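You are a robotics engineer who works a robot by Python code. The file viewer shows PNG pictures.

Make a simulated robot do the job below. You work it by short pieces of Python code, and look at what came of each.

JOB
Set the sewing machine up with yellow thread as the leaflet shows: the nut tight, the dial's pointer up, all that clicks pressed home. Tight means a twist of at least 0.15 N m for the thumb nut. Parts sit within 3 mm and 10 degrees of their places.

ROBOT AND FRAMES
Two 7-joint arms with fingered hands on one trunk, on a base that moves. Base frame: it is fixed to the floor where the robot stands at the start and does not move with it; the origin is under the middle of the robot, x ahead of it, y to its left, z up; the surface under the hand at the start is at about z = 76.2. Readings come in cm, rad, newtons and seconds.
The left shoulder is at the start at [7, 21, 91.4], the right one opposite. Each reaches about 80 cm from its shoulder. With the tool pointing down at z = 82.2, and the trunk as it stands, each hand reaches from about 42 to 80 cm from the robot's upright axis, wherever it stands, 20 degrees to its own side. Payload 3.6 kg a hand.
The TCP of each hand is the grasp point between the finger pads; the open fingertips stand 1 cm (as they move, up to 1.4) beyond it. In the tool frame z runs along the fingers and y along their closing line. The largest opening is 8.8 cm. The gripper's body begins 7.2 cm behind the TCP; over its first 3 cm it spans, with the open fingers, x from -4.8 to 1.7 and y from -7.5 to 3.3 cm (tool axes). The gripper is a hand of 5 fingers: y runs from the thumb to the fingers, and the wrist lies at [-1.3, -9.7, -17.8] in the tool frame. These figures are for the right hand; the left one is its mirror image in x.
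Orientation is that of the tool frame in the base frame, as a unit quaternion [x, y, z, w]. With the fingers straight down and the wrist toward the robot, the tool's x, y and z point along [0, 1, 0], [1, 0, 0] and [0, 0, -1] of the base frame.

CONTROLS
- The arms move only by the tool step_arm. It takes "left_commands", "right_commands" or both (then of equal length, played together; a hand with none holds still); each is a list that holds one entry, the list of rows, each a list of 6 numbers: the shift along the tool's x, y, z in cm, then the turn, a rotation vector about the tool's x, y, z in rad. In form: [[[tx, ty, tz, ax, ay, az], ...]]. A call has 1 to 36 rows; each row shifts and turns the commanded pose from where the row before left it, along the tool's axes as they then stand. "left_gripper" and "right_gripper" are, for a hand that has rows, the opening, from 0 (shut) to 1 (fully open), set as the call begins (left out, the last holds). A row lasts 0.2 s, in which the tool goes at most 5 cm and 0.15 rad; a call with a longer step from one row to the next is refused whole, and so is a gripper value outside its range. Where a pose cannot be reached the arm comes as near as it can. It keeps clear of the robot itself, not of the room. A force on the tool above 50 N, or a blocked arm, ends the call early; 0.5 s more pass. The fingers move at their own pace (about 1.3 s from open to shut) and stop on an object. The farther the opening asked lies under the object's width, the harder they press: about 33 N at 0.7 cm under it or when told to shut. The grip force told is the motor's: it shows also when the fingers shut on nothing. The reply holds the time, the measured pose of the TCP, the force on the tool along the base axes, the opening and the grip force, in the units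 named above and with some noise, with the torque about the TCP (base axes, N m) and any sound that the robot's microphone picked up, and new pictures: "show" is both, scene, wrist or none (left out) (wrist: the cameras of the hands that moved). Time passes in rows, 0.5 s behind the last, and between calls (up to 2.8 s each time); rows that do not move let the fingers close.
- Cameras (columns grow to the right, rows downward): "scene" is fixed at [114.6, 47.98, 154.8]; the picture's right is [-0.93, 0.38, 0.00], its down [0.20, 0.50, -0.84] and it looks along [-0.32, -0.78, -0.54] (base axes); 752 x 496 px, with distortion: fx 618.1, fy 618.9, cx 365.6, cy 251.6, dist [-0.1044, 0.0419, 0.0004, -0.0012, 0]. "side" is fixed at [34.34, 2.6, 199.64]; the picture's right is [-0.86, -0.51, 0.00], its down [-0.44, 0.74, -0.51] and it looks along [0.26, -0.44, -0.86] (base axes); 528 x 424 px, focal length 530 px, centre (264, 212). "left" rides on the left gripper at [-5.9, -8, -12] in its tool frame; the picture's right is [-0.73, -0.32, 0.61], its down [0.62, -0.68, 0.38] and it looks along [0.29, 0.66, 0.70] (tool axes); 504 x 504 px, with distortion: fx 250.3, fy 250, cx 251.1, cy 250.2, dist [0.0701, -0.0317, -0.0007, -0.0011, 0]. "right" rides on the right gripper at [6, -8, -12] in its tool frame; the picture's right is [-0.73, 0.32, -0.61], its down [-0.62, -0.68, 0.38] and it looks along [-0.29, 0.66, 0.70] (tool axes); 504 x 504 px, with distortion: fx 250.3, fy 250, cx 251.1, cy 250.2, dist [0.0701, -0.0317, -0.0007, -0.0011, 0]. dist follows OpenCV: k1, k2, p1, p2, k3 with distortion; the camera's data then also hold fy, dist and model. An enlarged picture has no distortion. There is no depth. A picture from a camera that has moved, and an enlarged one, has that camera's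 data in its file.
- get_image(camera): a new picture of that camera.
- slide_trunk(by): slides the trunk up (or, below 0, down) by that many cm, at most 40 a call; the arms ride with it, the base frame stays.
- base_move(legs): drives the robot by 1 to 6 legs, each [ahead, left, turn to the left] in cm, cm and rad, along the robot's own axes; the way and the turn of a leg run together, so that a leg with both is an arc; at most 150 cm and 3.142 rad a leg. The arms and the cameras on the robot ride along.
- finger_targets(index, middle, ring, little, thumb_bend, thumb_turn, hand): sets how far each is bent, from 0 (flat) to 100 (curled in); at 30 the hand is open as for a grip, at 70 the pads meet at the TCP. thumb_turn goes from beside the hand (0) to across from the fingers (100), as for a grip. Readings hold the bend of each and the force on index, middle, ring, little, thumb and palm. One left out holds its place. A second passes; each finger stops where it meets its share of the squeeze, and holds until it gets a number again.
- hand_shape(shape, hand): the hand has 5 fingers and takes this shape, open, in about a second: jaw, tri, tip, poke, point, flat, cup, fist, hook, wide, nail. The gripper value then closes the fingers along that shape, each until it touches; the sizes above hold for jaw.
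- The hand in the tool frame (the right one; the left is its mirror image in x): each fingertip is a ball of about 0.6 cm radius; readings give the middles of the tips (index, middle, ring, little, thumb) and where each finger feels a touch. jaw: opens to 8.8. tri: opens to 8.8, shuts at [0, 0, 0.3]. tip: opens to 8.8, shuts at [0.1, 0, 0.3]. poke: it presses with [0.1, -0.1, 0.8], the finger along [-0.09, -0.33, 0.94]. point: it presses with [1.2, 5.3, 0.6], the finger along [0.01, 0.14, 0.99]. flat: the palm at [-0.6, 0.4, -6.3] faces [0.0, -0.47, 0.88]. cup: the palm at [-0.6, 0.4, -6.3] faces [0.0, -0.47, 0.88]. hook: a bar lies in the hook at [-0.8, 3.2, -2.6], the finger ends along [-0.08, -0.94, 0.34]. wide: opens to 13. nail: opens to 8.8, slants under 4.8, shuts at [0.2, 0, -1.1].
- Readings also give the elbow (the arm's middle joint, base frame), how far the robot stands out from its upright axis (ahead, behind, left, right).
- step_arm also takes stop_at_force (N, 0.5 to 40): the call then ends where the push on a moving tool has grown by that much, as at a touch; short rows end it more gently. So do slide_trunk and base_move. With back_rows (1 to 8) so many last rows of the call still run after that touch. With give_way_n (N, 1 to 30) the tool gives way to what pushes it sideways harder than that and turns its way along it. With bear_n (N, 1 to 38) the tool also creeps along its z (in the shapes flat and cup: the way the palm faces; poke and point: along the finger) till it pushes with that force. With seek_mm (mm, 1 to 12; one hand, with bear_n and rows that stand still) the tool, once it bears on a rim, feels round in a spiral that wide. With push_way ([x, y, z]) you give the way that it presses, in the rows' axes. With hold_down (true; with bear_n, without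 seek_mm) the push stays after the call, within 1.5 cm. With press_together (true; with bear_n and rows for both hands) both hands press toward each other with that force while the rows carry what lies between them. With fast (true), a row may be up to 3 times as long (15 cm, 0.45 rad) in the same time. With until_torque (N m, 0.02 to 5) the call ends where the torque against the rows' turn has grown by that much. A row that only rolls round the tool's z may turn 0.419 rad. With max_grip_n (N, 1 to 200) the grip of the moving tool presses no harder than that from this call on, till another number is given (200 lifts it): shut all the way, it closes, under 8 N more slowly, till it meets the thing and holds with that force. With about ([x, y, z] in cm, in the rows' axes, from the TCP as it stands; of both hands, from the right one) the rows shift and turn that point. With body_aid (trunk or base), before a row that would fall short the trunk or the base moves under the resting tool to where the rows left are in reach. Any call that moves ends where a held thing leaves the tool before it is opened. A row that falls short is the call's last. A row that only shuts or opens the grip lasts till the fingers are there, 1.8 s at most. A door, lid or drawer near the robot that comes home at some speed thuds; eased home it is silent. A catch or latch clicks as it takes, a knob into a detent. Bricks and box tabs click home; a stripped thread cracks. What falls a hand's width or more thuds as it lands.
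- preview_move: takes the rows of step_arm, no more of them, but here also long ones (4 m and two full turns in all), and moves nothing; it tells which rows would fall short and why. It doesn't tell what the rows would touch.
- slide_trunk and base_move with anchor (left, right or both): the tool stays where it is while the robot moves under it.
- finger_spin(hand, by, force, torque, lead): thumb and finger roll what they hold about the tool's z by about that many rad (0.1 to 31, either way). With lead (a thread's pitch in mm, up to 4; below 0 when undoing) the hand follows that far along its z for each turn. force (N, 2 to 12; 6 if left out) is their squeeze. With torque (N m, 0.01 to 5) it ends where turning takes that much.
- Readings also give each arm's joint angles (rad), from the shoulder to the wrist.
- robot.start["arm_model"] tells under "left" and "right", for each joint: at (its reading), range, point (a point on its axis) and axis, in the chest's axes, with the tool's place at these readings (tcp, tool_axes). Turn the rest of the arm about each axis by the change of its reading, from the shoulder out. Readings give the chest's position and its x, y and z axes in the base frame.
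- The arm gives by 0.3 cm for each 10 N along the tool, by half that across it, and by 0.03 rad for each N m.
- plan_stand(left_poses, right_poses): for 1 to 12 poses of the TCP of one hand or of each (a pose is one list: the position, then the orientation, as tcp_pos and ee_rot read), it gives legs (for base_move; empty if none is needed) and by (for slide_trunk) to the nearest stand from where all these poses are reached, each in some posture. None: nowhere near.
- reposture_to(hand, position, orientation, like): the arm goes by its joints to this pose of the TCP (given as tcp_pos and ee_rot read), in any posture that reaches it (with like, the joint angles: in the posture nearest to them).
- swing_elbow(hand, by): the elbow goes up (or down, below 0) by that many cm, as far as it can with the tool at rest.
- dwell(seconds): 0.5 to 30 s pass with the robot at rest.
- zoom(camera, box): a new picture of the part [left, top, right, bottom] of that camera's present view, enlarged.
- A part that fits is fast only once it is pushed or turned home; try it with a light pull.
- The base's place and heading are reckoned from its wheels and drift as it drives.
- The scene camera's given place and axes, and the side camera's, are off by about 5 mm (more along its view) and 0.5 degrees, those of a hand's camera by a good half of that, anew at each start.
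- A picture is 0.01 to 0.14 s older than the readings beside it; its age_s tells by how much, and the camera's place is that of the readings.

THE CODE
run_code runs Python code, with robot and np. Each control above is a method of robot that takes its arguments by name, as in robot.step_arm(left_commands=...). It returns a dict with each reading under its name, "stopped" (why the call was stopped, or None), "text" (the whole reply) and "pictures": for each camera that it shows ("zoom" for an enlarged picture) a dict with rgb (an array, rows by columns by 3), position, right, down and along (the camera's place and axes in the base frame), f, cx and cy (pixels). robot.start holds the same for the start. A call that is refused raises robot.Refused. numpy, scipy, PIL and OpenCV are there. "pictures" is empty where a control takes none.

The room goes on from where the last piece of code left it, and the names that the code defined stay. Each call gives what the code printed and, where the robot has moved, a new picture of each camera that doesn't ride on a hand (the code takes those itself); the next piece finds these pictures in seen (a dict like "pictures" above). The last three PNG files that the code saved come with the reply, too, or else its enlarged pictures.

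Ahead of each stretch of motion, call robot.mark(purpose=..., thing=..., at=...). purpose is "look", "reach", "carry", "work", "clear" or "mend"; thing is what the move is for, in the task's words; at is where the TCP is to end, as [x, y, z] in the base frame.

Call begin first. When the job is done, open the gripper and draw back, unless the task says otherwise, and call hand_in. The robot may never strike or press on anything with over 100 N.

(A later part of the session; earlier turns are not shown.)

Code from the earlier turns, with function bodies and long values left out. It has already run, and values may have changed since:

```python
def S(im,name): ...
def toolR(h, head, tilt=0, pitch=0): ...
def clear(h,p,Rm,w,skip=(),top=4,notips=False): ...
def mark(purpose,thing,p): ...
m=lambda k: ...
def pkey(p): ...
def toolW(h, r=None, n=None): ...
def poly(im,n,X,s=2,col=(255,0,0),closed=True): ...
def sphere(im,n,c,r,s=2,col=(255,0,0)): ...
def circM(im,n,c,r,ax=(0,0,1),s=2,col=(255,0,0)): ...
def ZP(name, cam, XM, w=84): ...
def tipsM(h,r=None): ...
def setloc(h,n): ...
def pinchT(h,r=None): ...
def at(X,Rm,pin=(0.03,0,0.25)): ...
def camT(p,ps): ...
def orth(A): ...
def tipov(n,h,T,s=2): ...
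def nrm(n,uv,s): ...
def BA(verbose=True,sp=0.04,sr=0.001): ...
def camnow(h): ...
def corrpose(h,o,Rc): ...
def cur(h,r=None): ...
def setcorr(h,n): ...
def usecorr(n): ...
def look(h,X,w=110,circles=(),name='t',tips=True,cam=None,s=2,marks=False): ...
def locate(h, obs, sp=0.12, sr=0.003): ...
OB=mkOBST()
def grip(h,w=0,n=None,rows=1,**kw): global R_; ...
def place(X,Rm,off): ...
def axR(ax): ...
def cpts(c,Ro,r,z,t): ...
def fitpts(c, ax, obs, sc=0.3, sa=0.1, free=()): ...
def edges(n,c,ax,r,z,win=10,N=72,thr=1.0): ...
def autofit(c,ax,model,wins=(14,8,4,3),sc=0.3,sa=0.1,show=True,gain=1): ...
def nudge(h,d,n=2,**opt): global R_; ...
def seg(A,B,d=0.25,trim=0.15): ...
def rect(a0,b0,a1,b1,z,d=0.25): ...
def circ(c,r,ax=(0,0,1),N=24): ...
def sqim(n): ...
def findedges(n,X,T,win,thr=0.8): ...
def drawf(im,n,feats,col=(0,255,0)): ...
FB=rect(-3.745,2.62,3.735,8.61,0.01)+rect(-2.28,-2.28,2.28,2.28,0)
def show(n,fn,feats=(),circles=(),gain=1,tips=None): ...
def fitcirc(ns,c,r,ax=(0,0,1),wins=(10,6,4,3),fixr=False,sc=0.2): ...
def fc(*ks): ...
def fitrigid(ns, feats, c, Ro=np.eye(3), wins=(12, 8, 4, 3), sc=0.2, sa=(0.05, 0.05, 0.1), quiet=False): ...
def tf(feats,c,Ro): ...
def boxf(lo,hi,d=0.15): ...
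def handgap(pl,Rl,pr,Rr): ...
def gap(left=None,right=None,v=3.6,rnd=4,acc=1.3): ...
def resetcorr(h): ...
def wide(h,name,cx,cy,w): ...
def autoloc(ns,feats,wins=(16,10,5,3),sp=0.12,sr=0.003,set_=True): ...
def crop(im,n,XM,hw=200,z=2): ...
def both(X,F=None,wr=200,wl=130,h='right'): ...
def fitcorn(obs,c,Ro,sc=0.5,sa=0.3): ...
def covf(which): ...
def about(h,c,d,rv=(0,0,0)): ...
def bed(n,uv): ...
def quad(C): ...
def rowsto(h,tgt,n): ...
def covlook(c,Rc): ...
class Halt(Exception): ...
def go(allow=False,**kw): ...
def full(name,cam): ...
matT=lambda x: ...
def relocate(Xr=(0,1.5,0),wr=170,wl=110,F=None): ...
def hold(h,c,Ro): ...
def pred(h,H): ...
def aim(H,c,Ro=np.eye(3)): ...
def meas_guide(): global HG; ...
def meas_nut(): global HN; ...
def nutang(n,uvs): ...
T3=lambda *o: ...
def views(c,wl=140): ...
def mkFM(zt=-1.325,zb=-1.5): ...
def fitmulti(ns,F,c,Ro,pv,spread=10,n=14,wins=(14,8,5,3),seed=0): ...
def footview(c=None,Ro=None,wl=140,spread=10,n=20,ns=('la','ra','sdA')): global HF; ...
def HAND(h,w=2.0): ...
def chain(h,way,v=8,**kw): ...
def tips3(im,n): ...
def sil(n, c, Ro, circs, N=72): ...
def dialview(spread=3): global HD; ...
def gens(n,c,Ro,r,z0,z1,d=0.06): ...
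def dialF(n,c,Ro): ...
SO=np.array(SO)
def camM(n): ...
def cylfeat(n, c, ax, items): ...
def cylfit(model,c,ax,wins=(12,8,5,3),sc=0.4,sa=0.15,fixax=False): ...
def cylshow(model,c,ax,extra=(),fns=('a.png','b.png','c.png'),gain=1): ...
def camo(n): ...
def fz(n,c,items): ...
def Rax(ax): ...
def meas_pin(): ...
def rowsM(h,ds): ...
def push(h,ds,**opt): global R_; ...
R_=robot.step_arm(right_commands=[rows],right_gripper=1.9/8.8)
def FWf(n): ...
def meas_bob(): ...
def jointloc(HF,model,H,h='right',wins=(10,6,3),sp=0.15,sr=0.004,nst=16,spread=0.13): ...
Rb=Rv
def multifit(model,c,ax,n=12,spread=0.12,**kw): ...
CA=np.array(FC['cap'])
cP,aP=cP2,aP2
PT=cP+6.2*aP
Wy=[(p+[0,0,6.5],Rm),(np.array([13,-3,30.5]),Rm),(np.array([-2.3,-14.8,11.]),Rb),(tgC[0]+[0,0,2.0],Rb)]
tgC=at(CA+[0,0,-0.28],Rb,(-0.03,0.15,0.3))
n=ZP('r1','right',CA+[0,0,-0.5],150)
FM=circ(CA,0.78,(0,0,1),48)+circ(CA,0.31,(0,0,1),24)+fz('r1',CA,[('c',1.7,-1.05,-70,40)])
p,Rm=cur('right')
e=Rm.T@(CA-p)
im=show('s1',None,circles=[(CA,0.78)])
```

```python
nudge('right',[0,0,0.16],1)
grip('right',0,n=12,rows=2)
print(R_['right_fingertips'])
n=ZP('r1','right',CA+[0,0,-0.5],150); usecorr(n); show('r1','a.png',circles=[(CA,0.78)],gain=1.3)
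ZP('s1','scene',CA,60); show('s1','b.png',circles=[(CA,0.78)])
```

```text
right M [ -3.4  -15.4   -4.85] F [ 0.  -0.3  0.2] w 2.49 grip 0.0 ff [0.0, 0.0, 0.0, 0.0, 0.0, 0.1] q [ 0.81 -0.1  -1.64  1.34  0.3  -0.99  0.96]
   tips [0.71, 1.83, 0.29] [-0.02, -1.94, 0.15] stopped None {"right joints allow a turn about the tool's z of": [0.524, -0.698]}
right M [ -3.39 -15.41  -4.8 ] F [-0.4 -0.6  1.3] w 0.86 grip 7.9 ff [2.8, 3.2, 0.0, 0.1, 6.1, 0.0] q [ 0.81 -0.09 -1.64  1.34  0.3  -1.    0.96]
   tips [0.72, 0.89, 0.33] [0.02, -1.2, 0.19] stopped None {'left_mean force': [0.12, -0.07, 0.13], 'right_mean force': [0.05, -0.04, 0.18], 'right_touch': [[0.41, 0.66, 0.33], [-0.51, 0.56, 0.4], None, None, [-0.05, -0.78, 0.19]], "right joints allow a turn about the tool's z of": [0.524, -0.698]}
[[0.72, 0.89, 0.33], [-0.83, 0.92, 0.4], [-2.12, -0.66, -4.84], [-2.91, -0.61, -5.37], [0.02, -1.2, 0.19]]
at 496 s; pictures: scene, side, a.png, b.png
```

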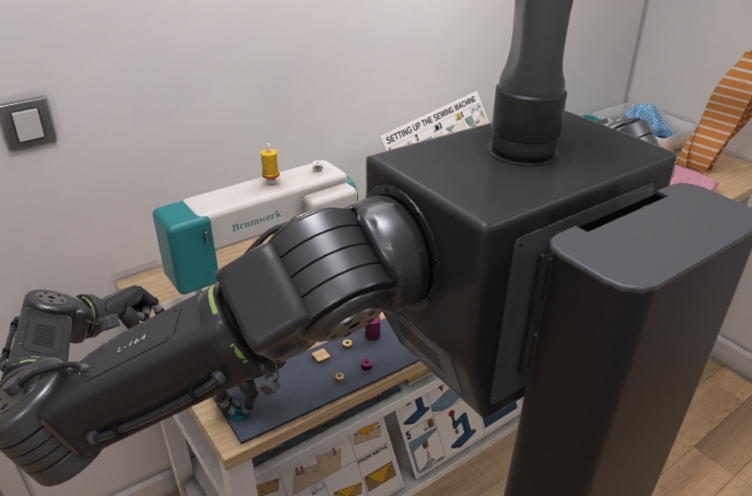

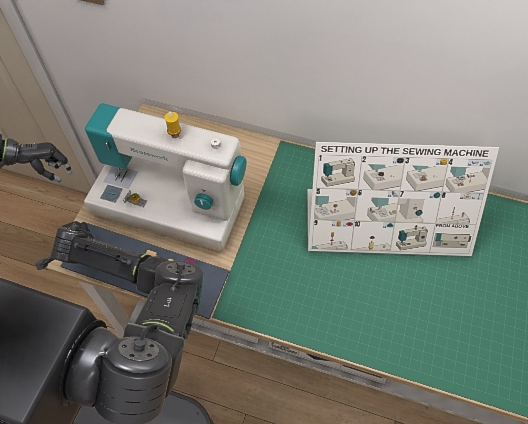

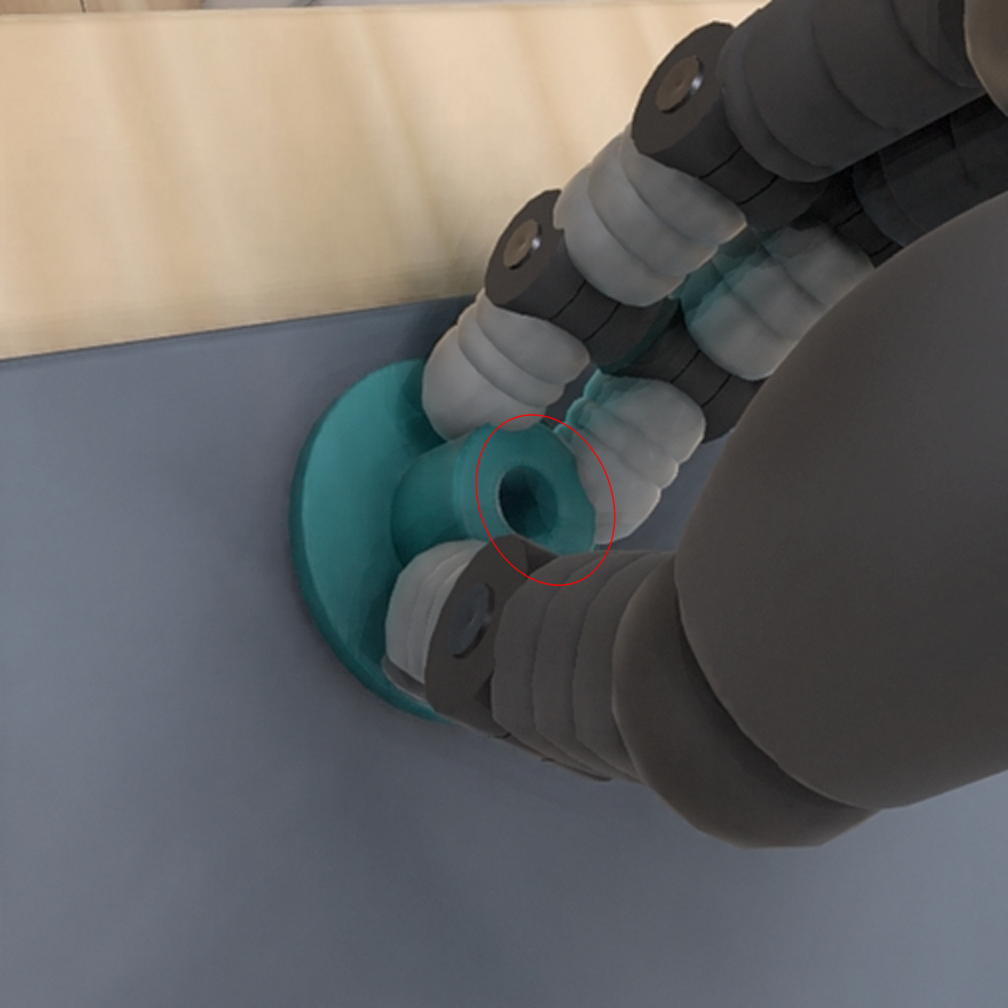

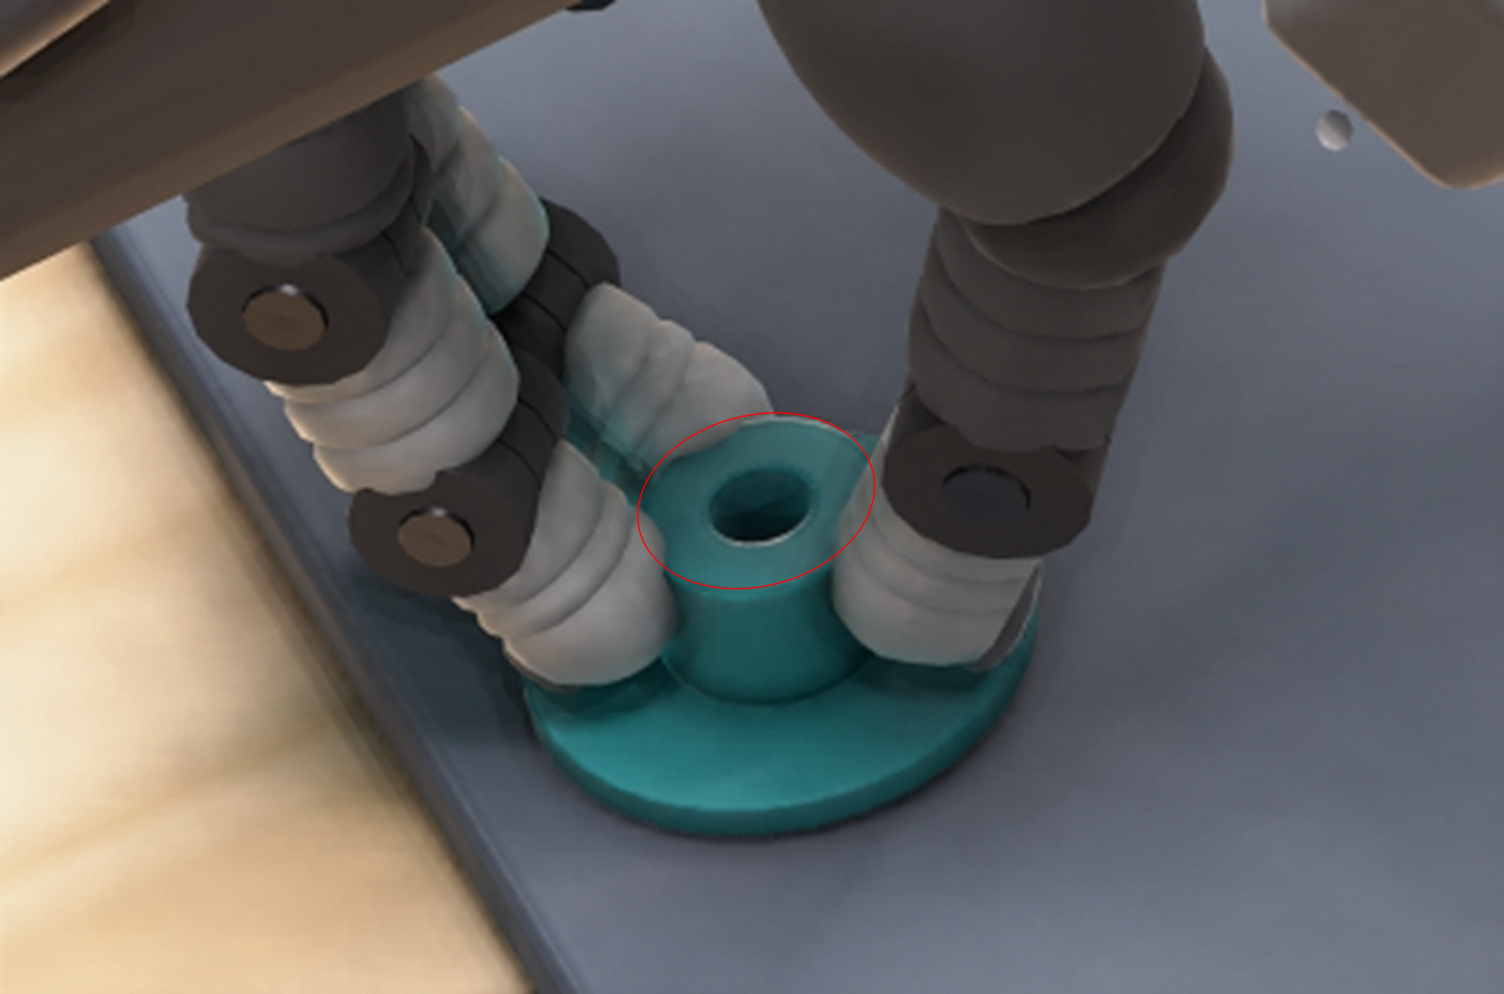

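```python
OB.pop('cap'); OB.pop('caphub')
MPt={'sP':[('g',0.3,4.9,5.9),('c',0.15,6.22,90,270)],'dP':[('g',0.3,5.0,5.9),('c',0.15,6.22,120,240)]}
c_,a_=cylfit(MPt,cP,aP,wins=(6,4,3),sa=0.03,sc=0.03); PT=c_+6.2*a_; print('pin top',PT)
p,Rm=cur('right')
H=(np.array([-0.04,0.05,0.0]),Rm.T)
R4=toolR('right',150,0)
tgT=at(PT+[-0.2,-0.3,1.3+0.65],R4,H[0])
Wy=[(p+[0.5,0,9],Rm),(np.array([13,-6,30.]),R4),(tgT[0]+[-0.3,-1.5,2.2],R4),tgT]
go(right=Wy,rnd=4,v=3.6,acc=1.0,dry=True); print(gap(None,Wy))
mark('carry','spool cap',tgT[0])
go(right=Wy,rnd=4,v=3.6,acc=1.0,pad=1,rw=0,opt=dict(max_grip_n=14))
n=ZP('r1','right',PT+[0,0,0.5],170); usecorr(n); show(n,'a.png',circles=[(PT,0.15)],gain=1.3)
ZP('s2','scene',PT+[0,0,0.6],60); show('s2','b.png',circles=[(PT,0.15)])
ZP('d1','side',PT+[0,0,0],50); show('d1','c.png',circles=[(PT,0.15)],gain=1.3)
```

```text
c [17.502  8.682 22.262] ax [0.002 0.019 1.   ] tilt 1.1 inl 74 / 75
pin top [17.51422471  8.7981779  28.46125349]
right 20 rows [(0.56, 'table', 'mdist', 0), (1.18, 'pin', 'idist', 114), (2.82, 'yspool', 'idist', 114)]
every row is in reach
right fingertips at the last pose, as now bent (base frame): [[92.5, -52.5, 113.1], [92.1, -54.0, 113.0], [90.3, -54.7, 118.3], [89.9, -55.6, 118.8], [90.3, -52.6, 113.2]]
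(10.1, 'tdist', 'mprox', 3)
right M [17.6   8.31 30.39] F [ 1.  -0.9  0. ] w 0.7 grip 14.2 ff [9.4, 10.4, 0.0, 0.1, 12.0, 0.0] q [ 1.58  0.3  -1.28  1.12  1.6  -1.2  -0.26]
   tips [0.78, 0.83, 0.29] [0.02, -1.06, 0.24] stopped None {'right_touch': [[0.55, 0.61, 0.19], [-0.45, 0.68, 0.39], None, None, [0.02, -0.77, 0.32]], "right joints allow a turn about the tool's z of": [1.92, -0.524]}
at 501 s; pictures: scene, side, a.png, b.png, c.png
```

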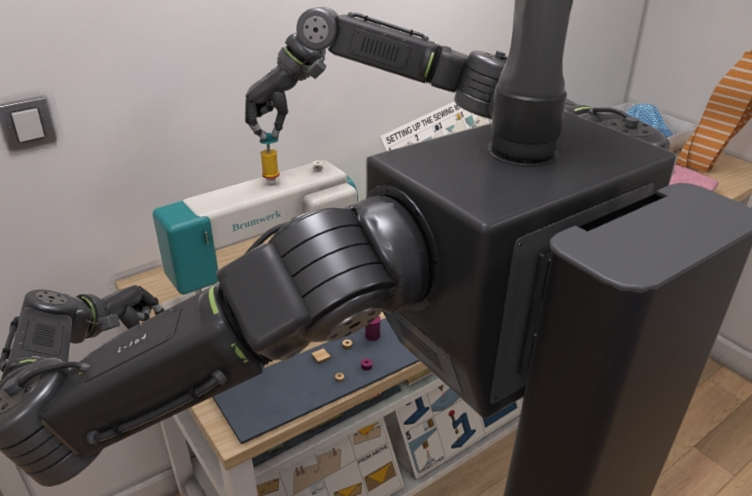

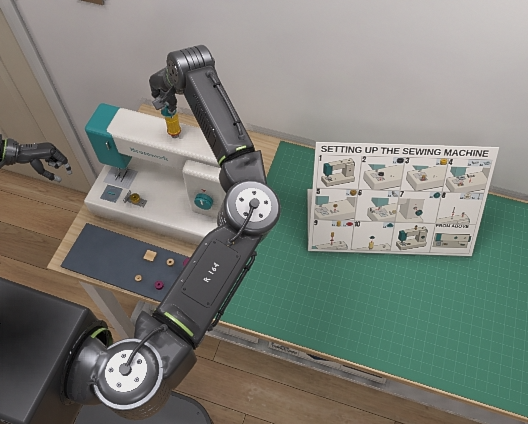

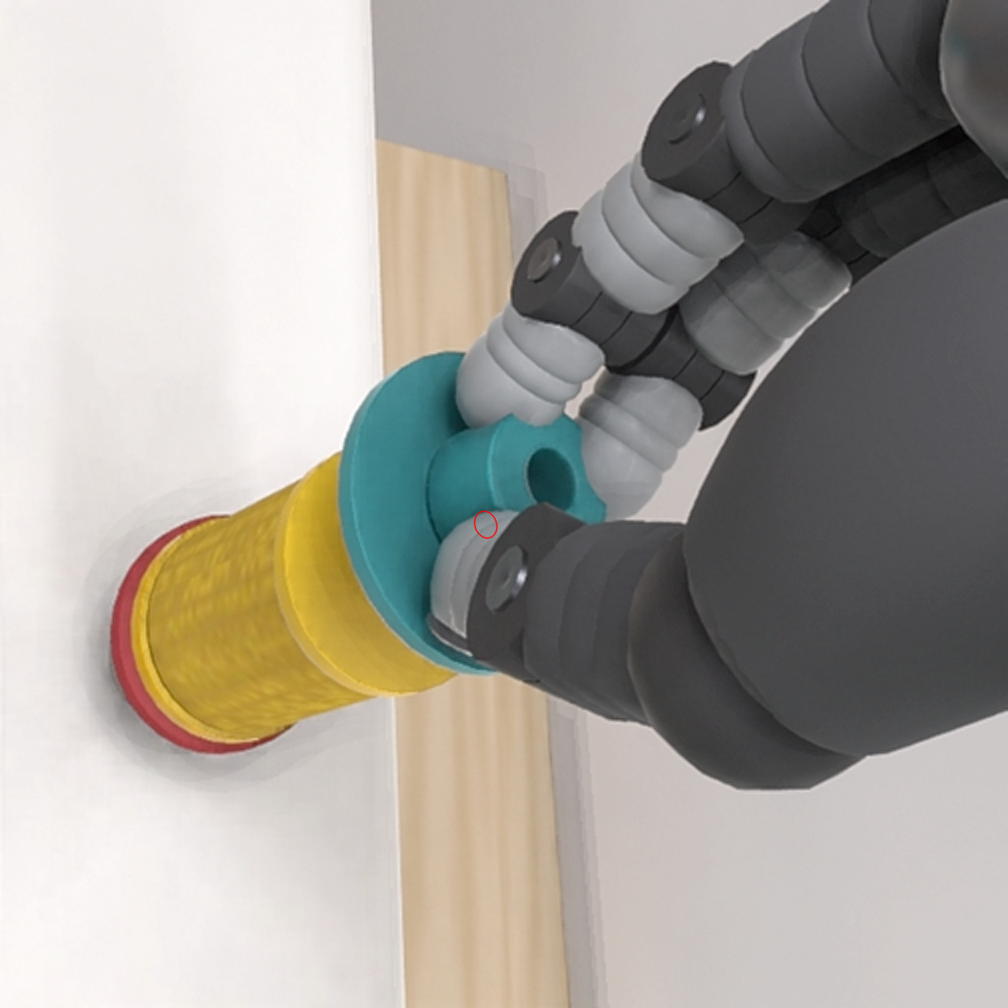

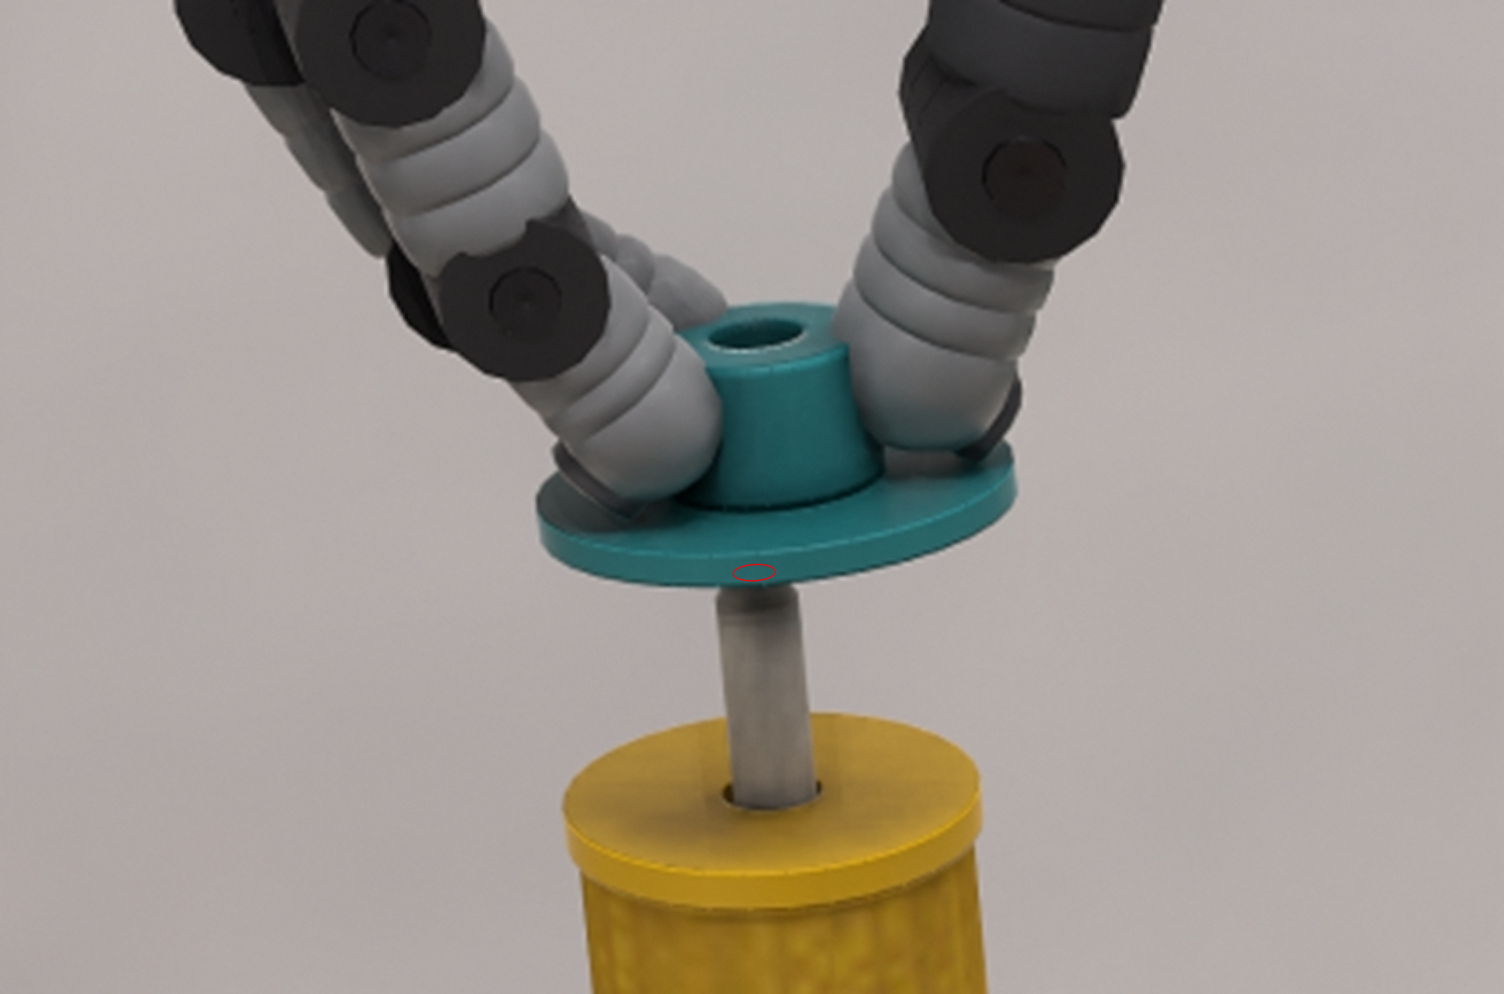

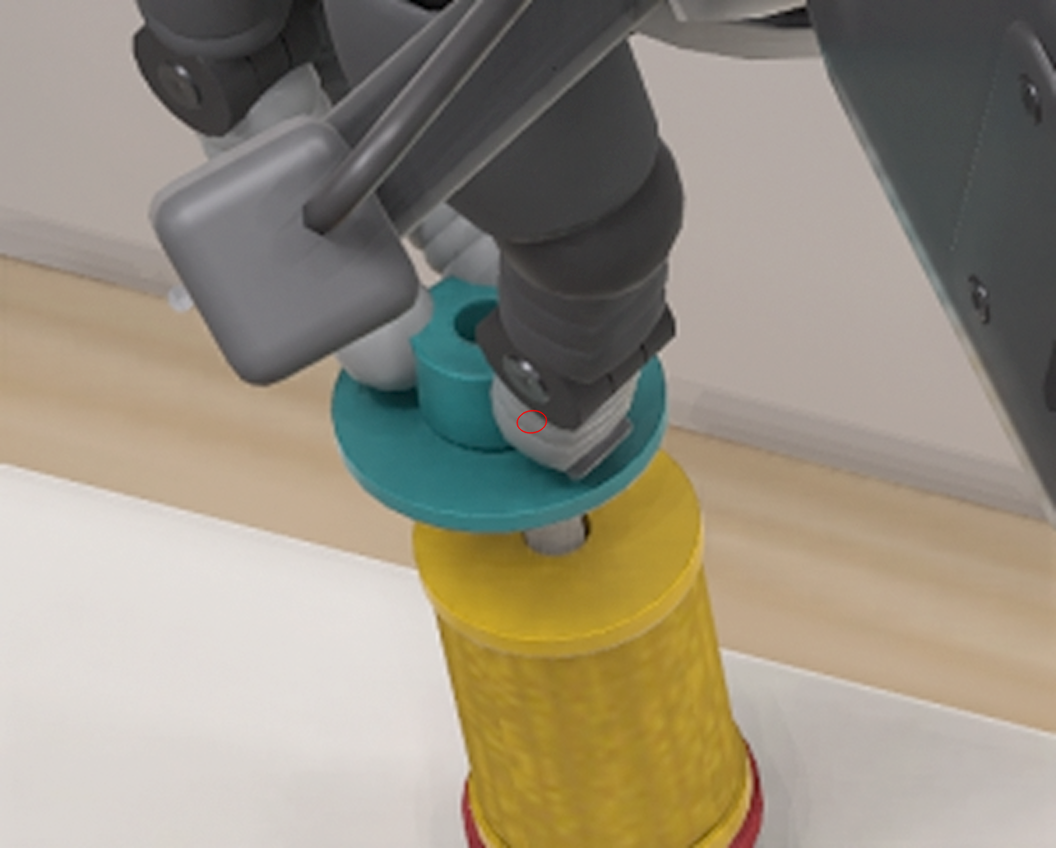

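```python
c0,e=T3(('s2',(756,334)),('d1',(485,322))); print(c0,e)
MC={'s2':[('c',1.7,-1.3,-88,88),('c',1.68,-1.05,-90,90),('c',0.33,0,-180,180),('c',0.78,0,160,210),('c',0.8,-1.05,-40,80),('c',0.78,-0.02,-20,45)],
    'd1':[('c',1.7,-1.3,-90,90),('c',1.7,-1.05,-115,-90),('c',1.7,-1.05,90,115),('c',0.33,0,-170,-20),('c',0.8,-1.05,-90,0)]}
c,ax=multifit(MC,c0,[-0.04,0.04,1],n=10,spread=0.04,wins=(10,6,4,3),sa=0.06)
cylshow(MC,c,ax,extra=[(PT,0.15)],gain=1.3); print('bottom - PT',(c-1.3*ax-PT).round(3))
```

```text
[17.499  8.386 30.409] [0. 0.]
c [17.503  8.409 30.404] ax [-0.003  0.098  0.995] tilt 5.6 inl 223 / 249
bottom - PT [-0.008 -0.516  0.649]
at 501 s; pictures: a.png, b.png
```

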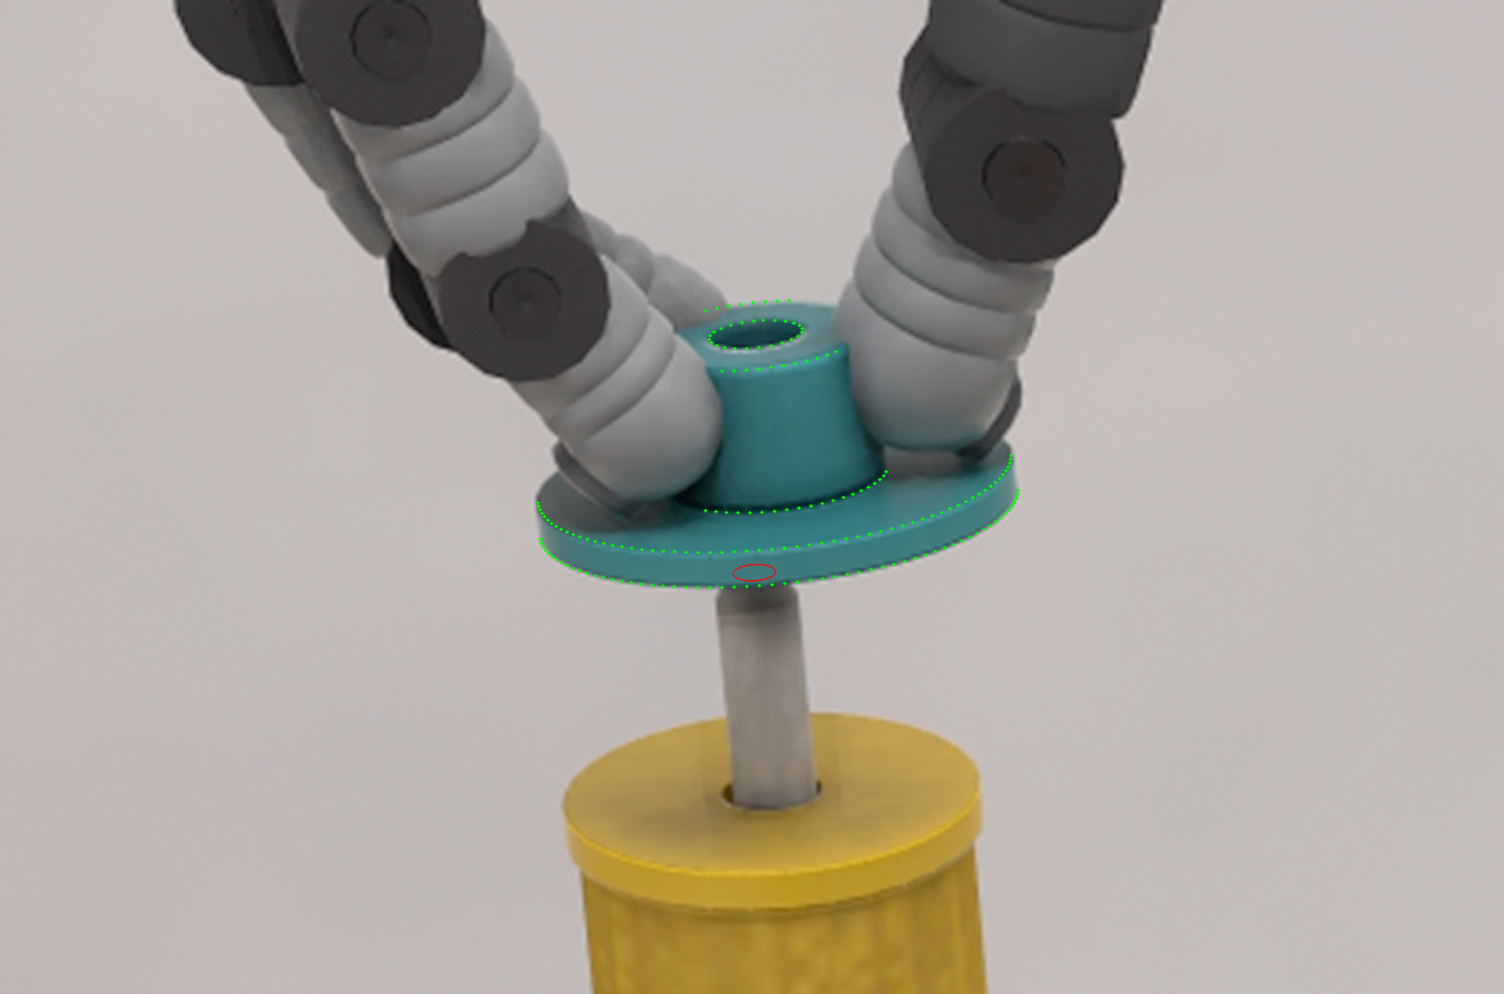

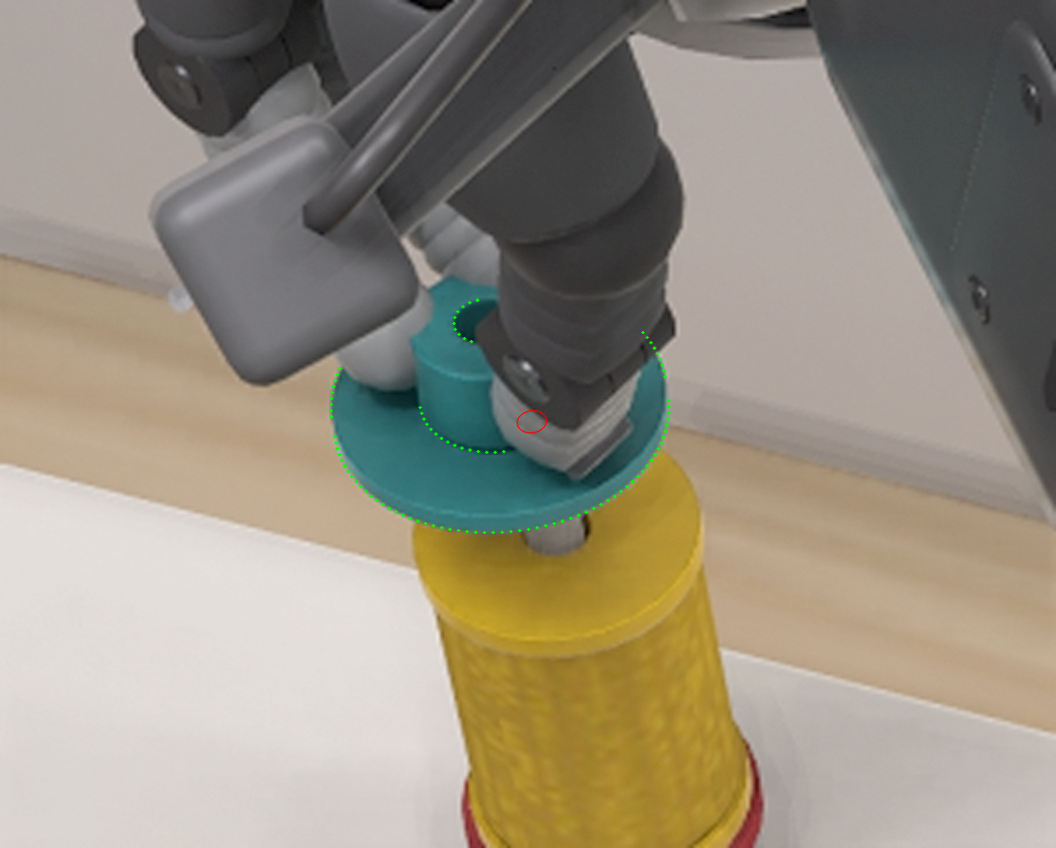

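```python
H=hold('right',c,Rax(ax))
tg=aim(H,PT+[0,0,1.3+0.2],Rax([0,0.008,1]))
mark('carry','spool cap',tg[0])
go(right=[tg],v=0.3,pad=1)
ZP('s2','scene',PT+[0,0,0.6],60); ZP('d1','side',PT+[0,0,0],50)
c,Ro=pred('right',H)
c,ax=multifit(MC,c,Ro[:,2],n=24,spread=0.12,wins=(12,8,5,3),sa=0.03)
cylshow(MC,c,ax,extra=[(PT,0.15)],gain=1.3); print('bottom - PT',(c-1.3*ax-PT).round(3))
```

```text
right M [17.71  8.62 29.84] F [-0.5 -0.2 -0.2] w 0.72 grip 14.4 ff [8.2, 8.4, 0.0, 0.1, 12.4, 0.1] q [ 1.56  0.34 -1.29  1.21  1.54 -1.12 -0.24]
   tips [0.78, 0.83, 0.29] [0.09, -1.07, 0.14] stopped None {'right_touch': [[0.46, 0.59, 0.27], [-0.54, 0.5, 0.38], None, None, [0.07, -0.84, 0.28]], "right joints allow a turn about the tool's z of": [2.094, -0.524]}
c [17.542  8.806 29.969] ax [-0.006 -0.006  1.   ] tilt 0.5 inl 199 / 230
bottom - PT [0.035 0.016 0.208]
at 503 s; pictures: scene, side, a.png, b.png
```

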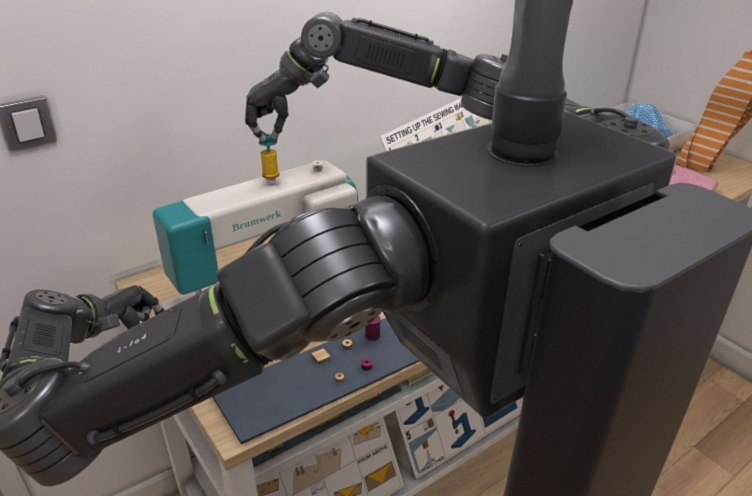

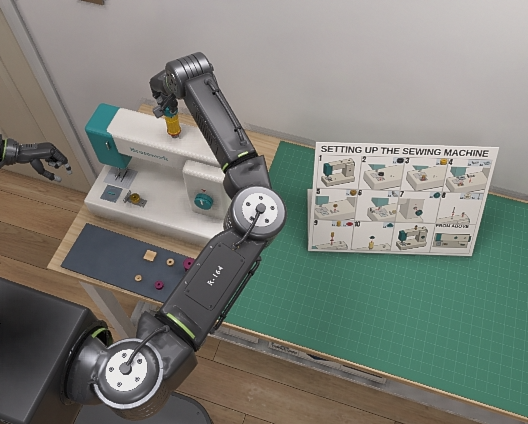

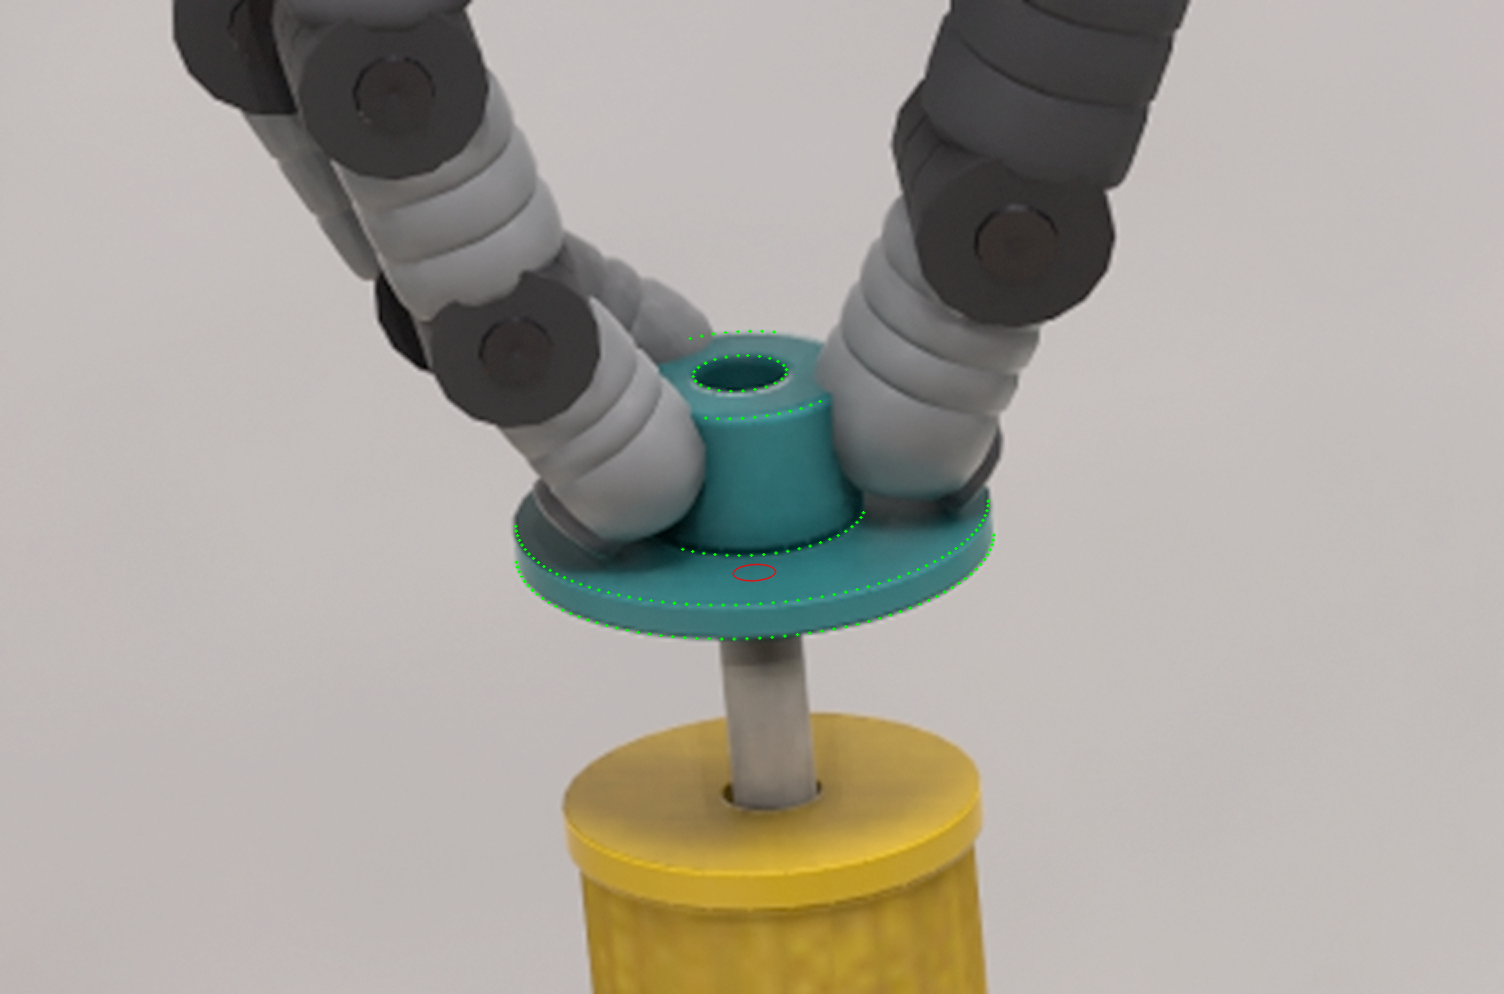

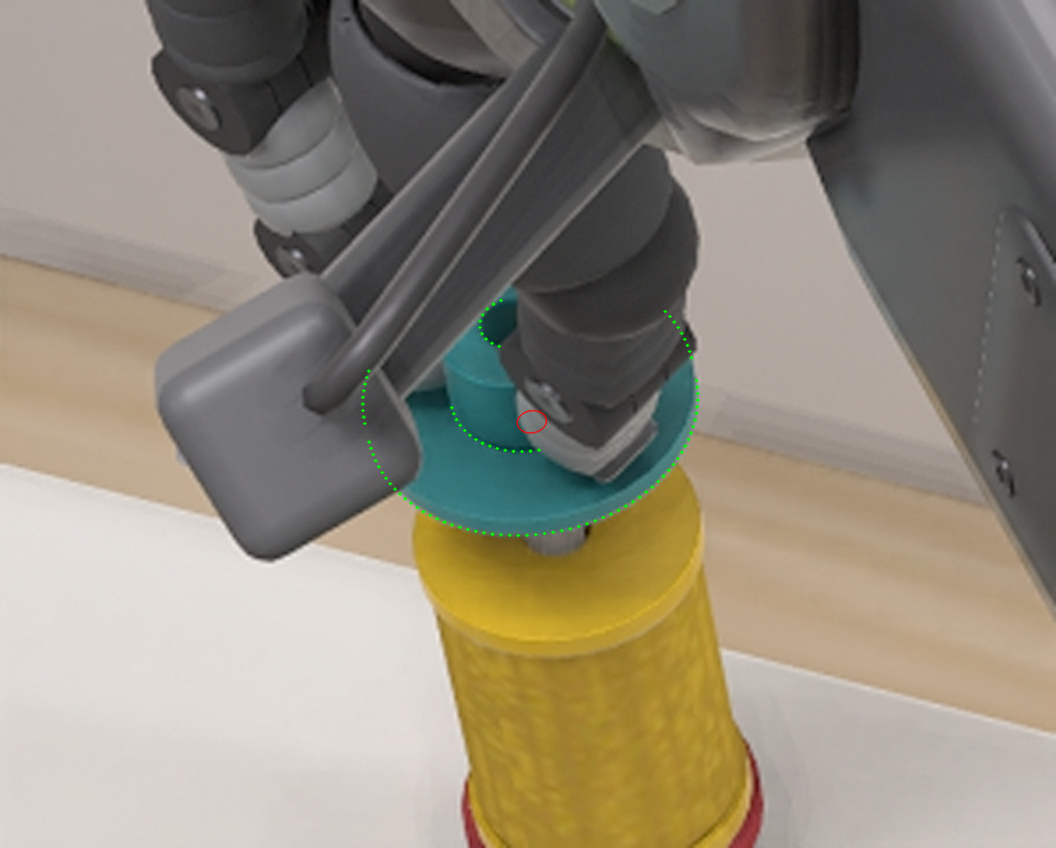

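```python
H=hold('right',c,Rax(ax))
p,Rm=cur('right'); mark('work','spool cap',p+[-0.03,-0.1,-1.95])
push('right',[[-0.01,-0.01,-0.2]]*3+[[0,-0.015,-0.2]]*5+[[0,0,-0.14]]*6+[[0,0,0]],stop_at_force=13)
c,Ro=pred('right',H); print('cap bottom',(c-[0,0,1.3]).round(2))
ZP('s2','scene',SO+[0,0,4.3],100); show('s2','a.png',circles=[(SO+[0,0,7.05],0.15)])
n=ZP('r1','right',PT+[0,0,-1],150); usecorr(n); show(n,'b.png',gain=1.3)
```

```text
right M [17.56  8.45 27.96] F [ 1.2 -1.2 10.4] w 0.76 grip 14.5 ff [8.5, 7.9, 0.0, 0.0, 19.2, 0.1] q [ 1.52  0.34 -1.3   1.23  1.51 -1.09 -0.24]
   tips [0.69, 0.8, 0.28] [0.03, -1.11, 0.16] stopped None {'right_touch': [[0.52, 0.58, 0.34], [-0.57, 0.5, 0.32], None, None, [0.09, -1.05, 0.58]], "right joints allow a turn about the tool's z of": [2.094, -0.698], 'heard': 'snap'}
cap bottom [17.39  8.63 26.8 ]
at 506 s; pictures: scene, side, a.png, b.png
```

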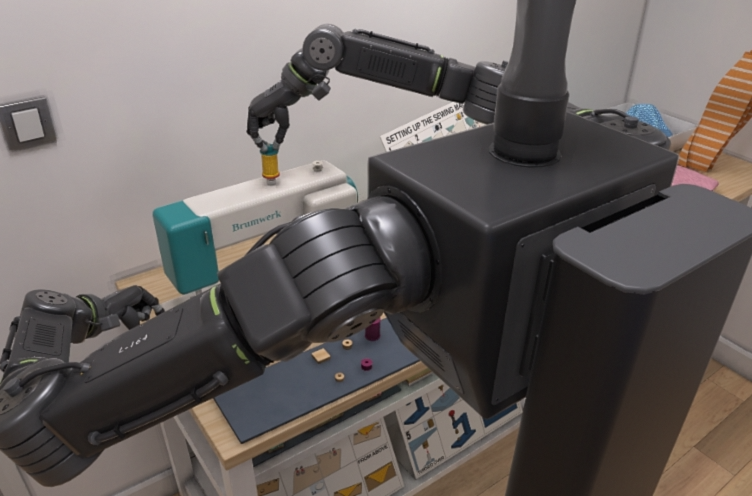

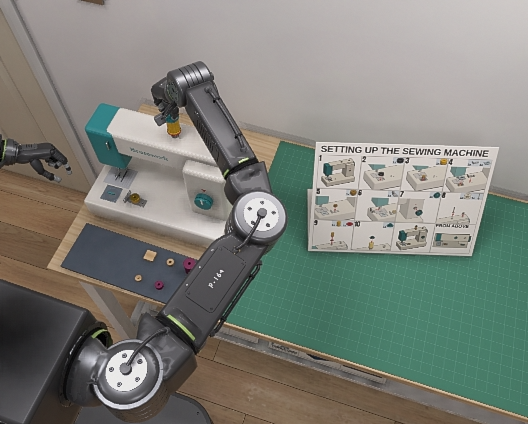

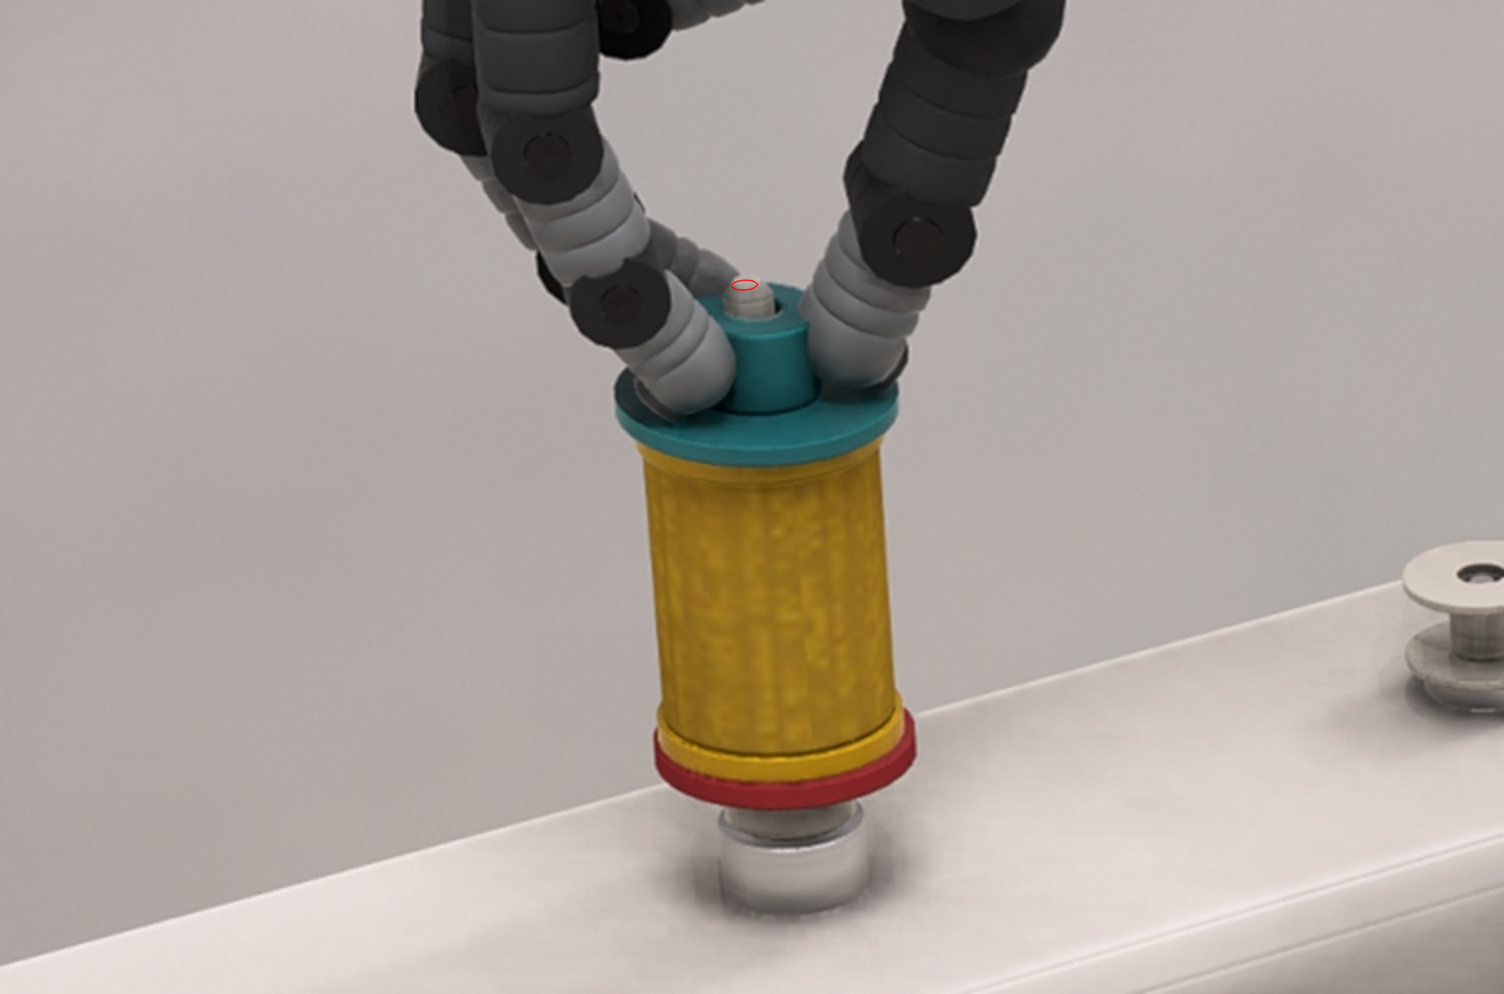

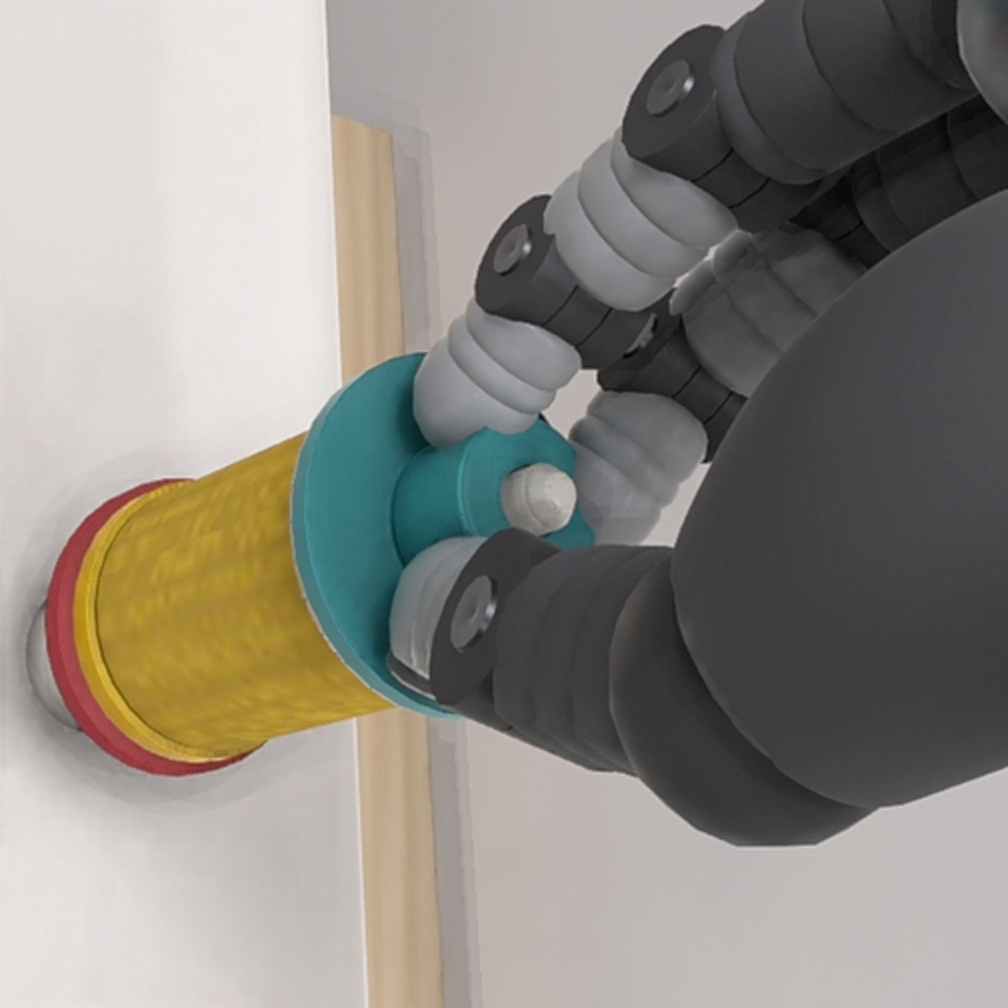

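```python
ZP('sA','scene',SO+[0,0,4.3],100)
push('right',[[0,0,0.27],[0,0,0.27],[0,0,0.24]]+[[0,0,0]]*3)
ZP('s2','scene',SO+[0,0,4.3],100); show('s2','a.png',circles=[(SO+[0,0,7.05],0.15)])
ZP('d1','side',SO+[0,0,4.3],60); show('d1','b.png',circles=[(SO+[0,0,7.05],0.15)])
```

```text
right M [17.58  8.51 28.08] F [ 1.3  0.3 -2.4] w 0.72 grip 13.9 ff [8.8, 9.8, 0.1, 0.0, 10.9, 0.0] q [ 1.52  0.34 -1.3   1.23  1.51 -1.1  -0.23]
   tips [0.69, 0.8, 0.28] [-0.02, -1.21, 0.25] stopped None {'left_mean force': [-0.02, -0.13, -0.11], 'right_mean force': [-0.12, 0.02, -1.66], 'right_touch': [[0.41, 0.56, 0.36], [-0.46, 0.46, 0.49], None, None, [0.01, -0.77, 0.32]], "right joints allow a turn about the tool's z of": [2.094, -0.698]}
at 508 s; pictures: scene, side, a.png, b.png
```

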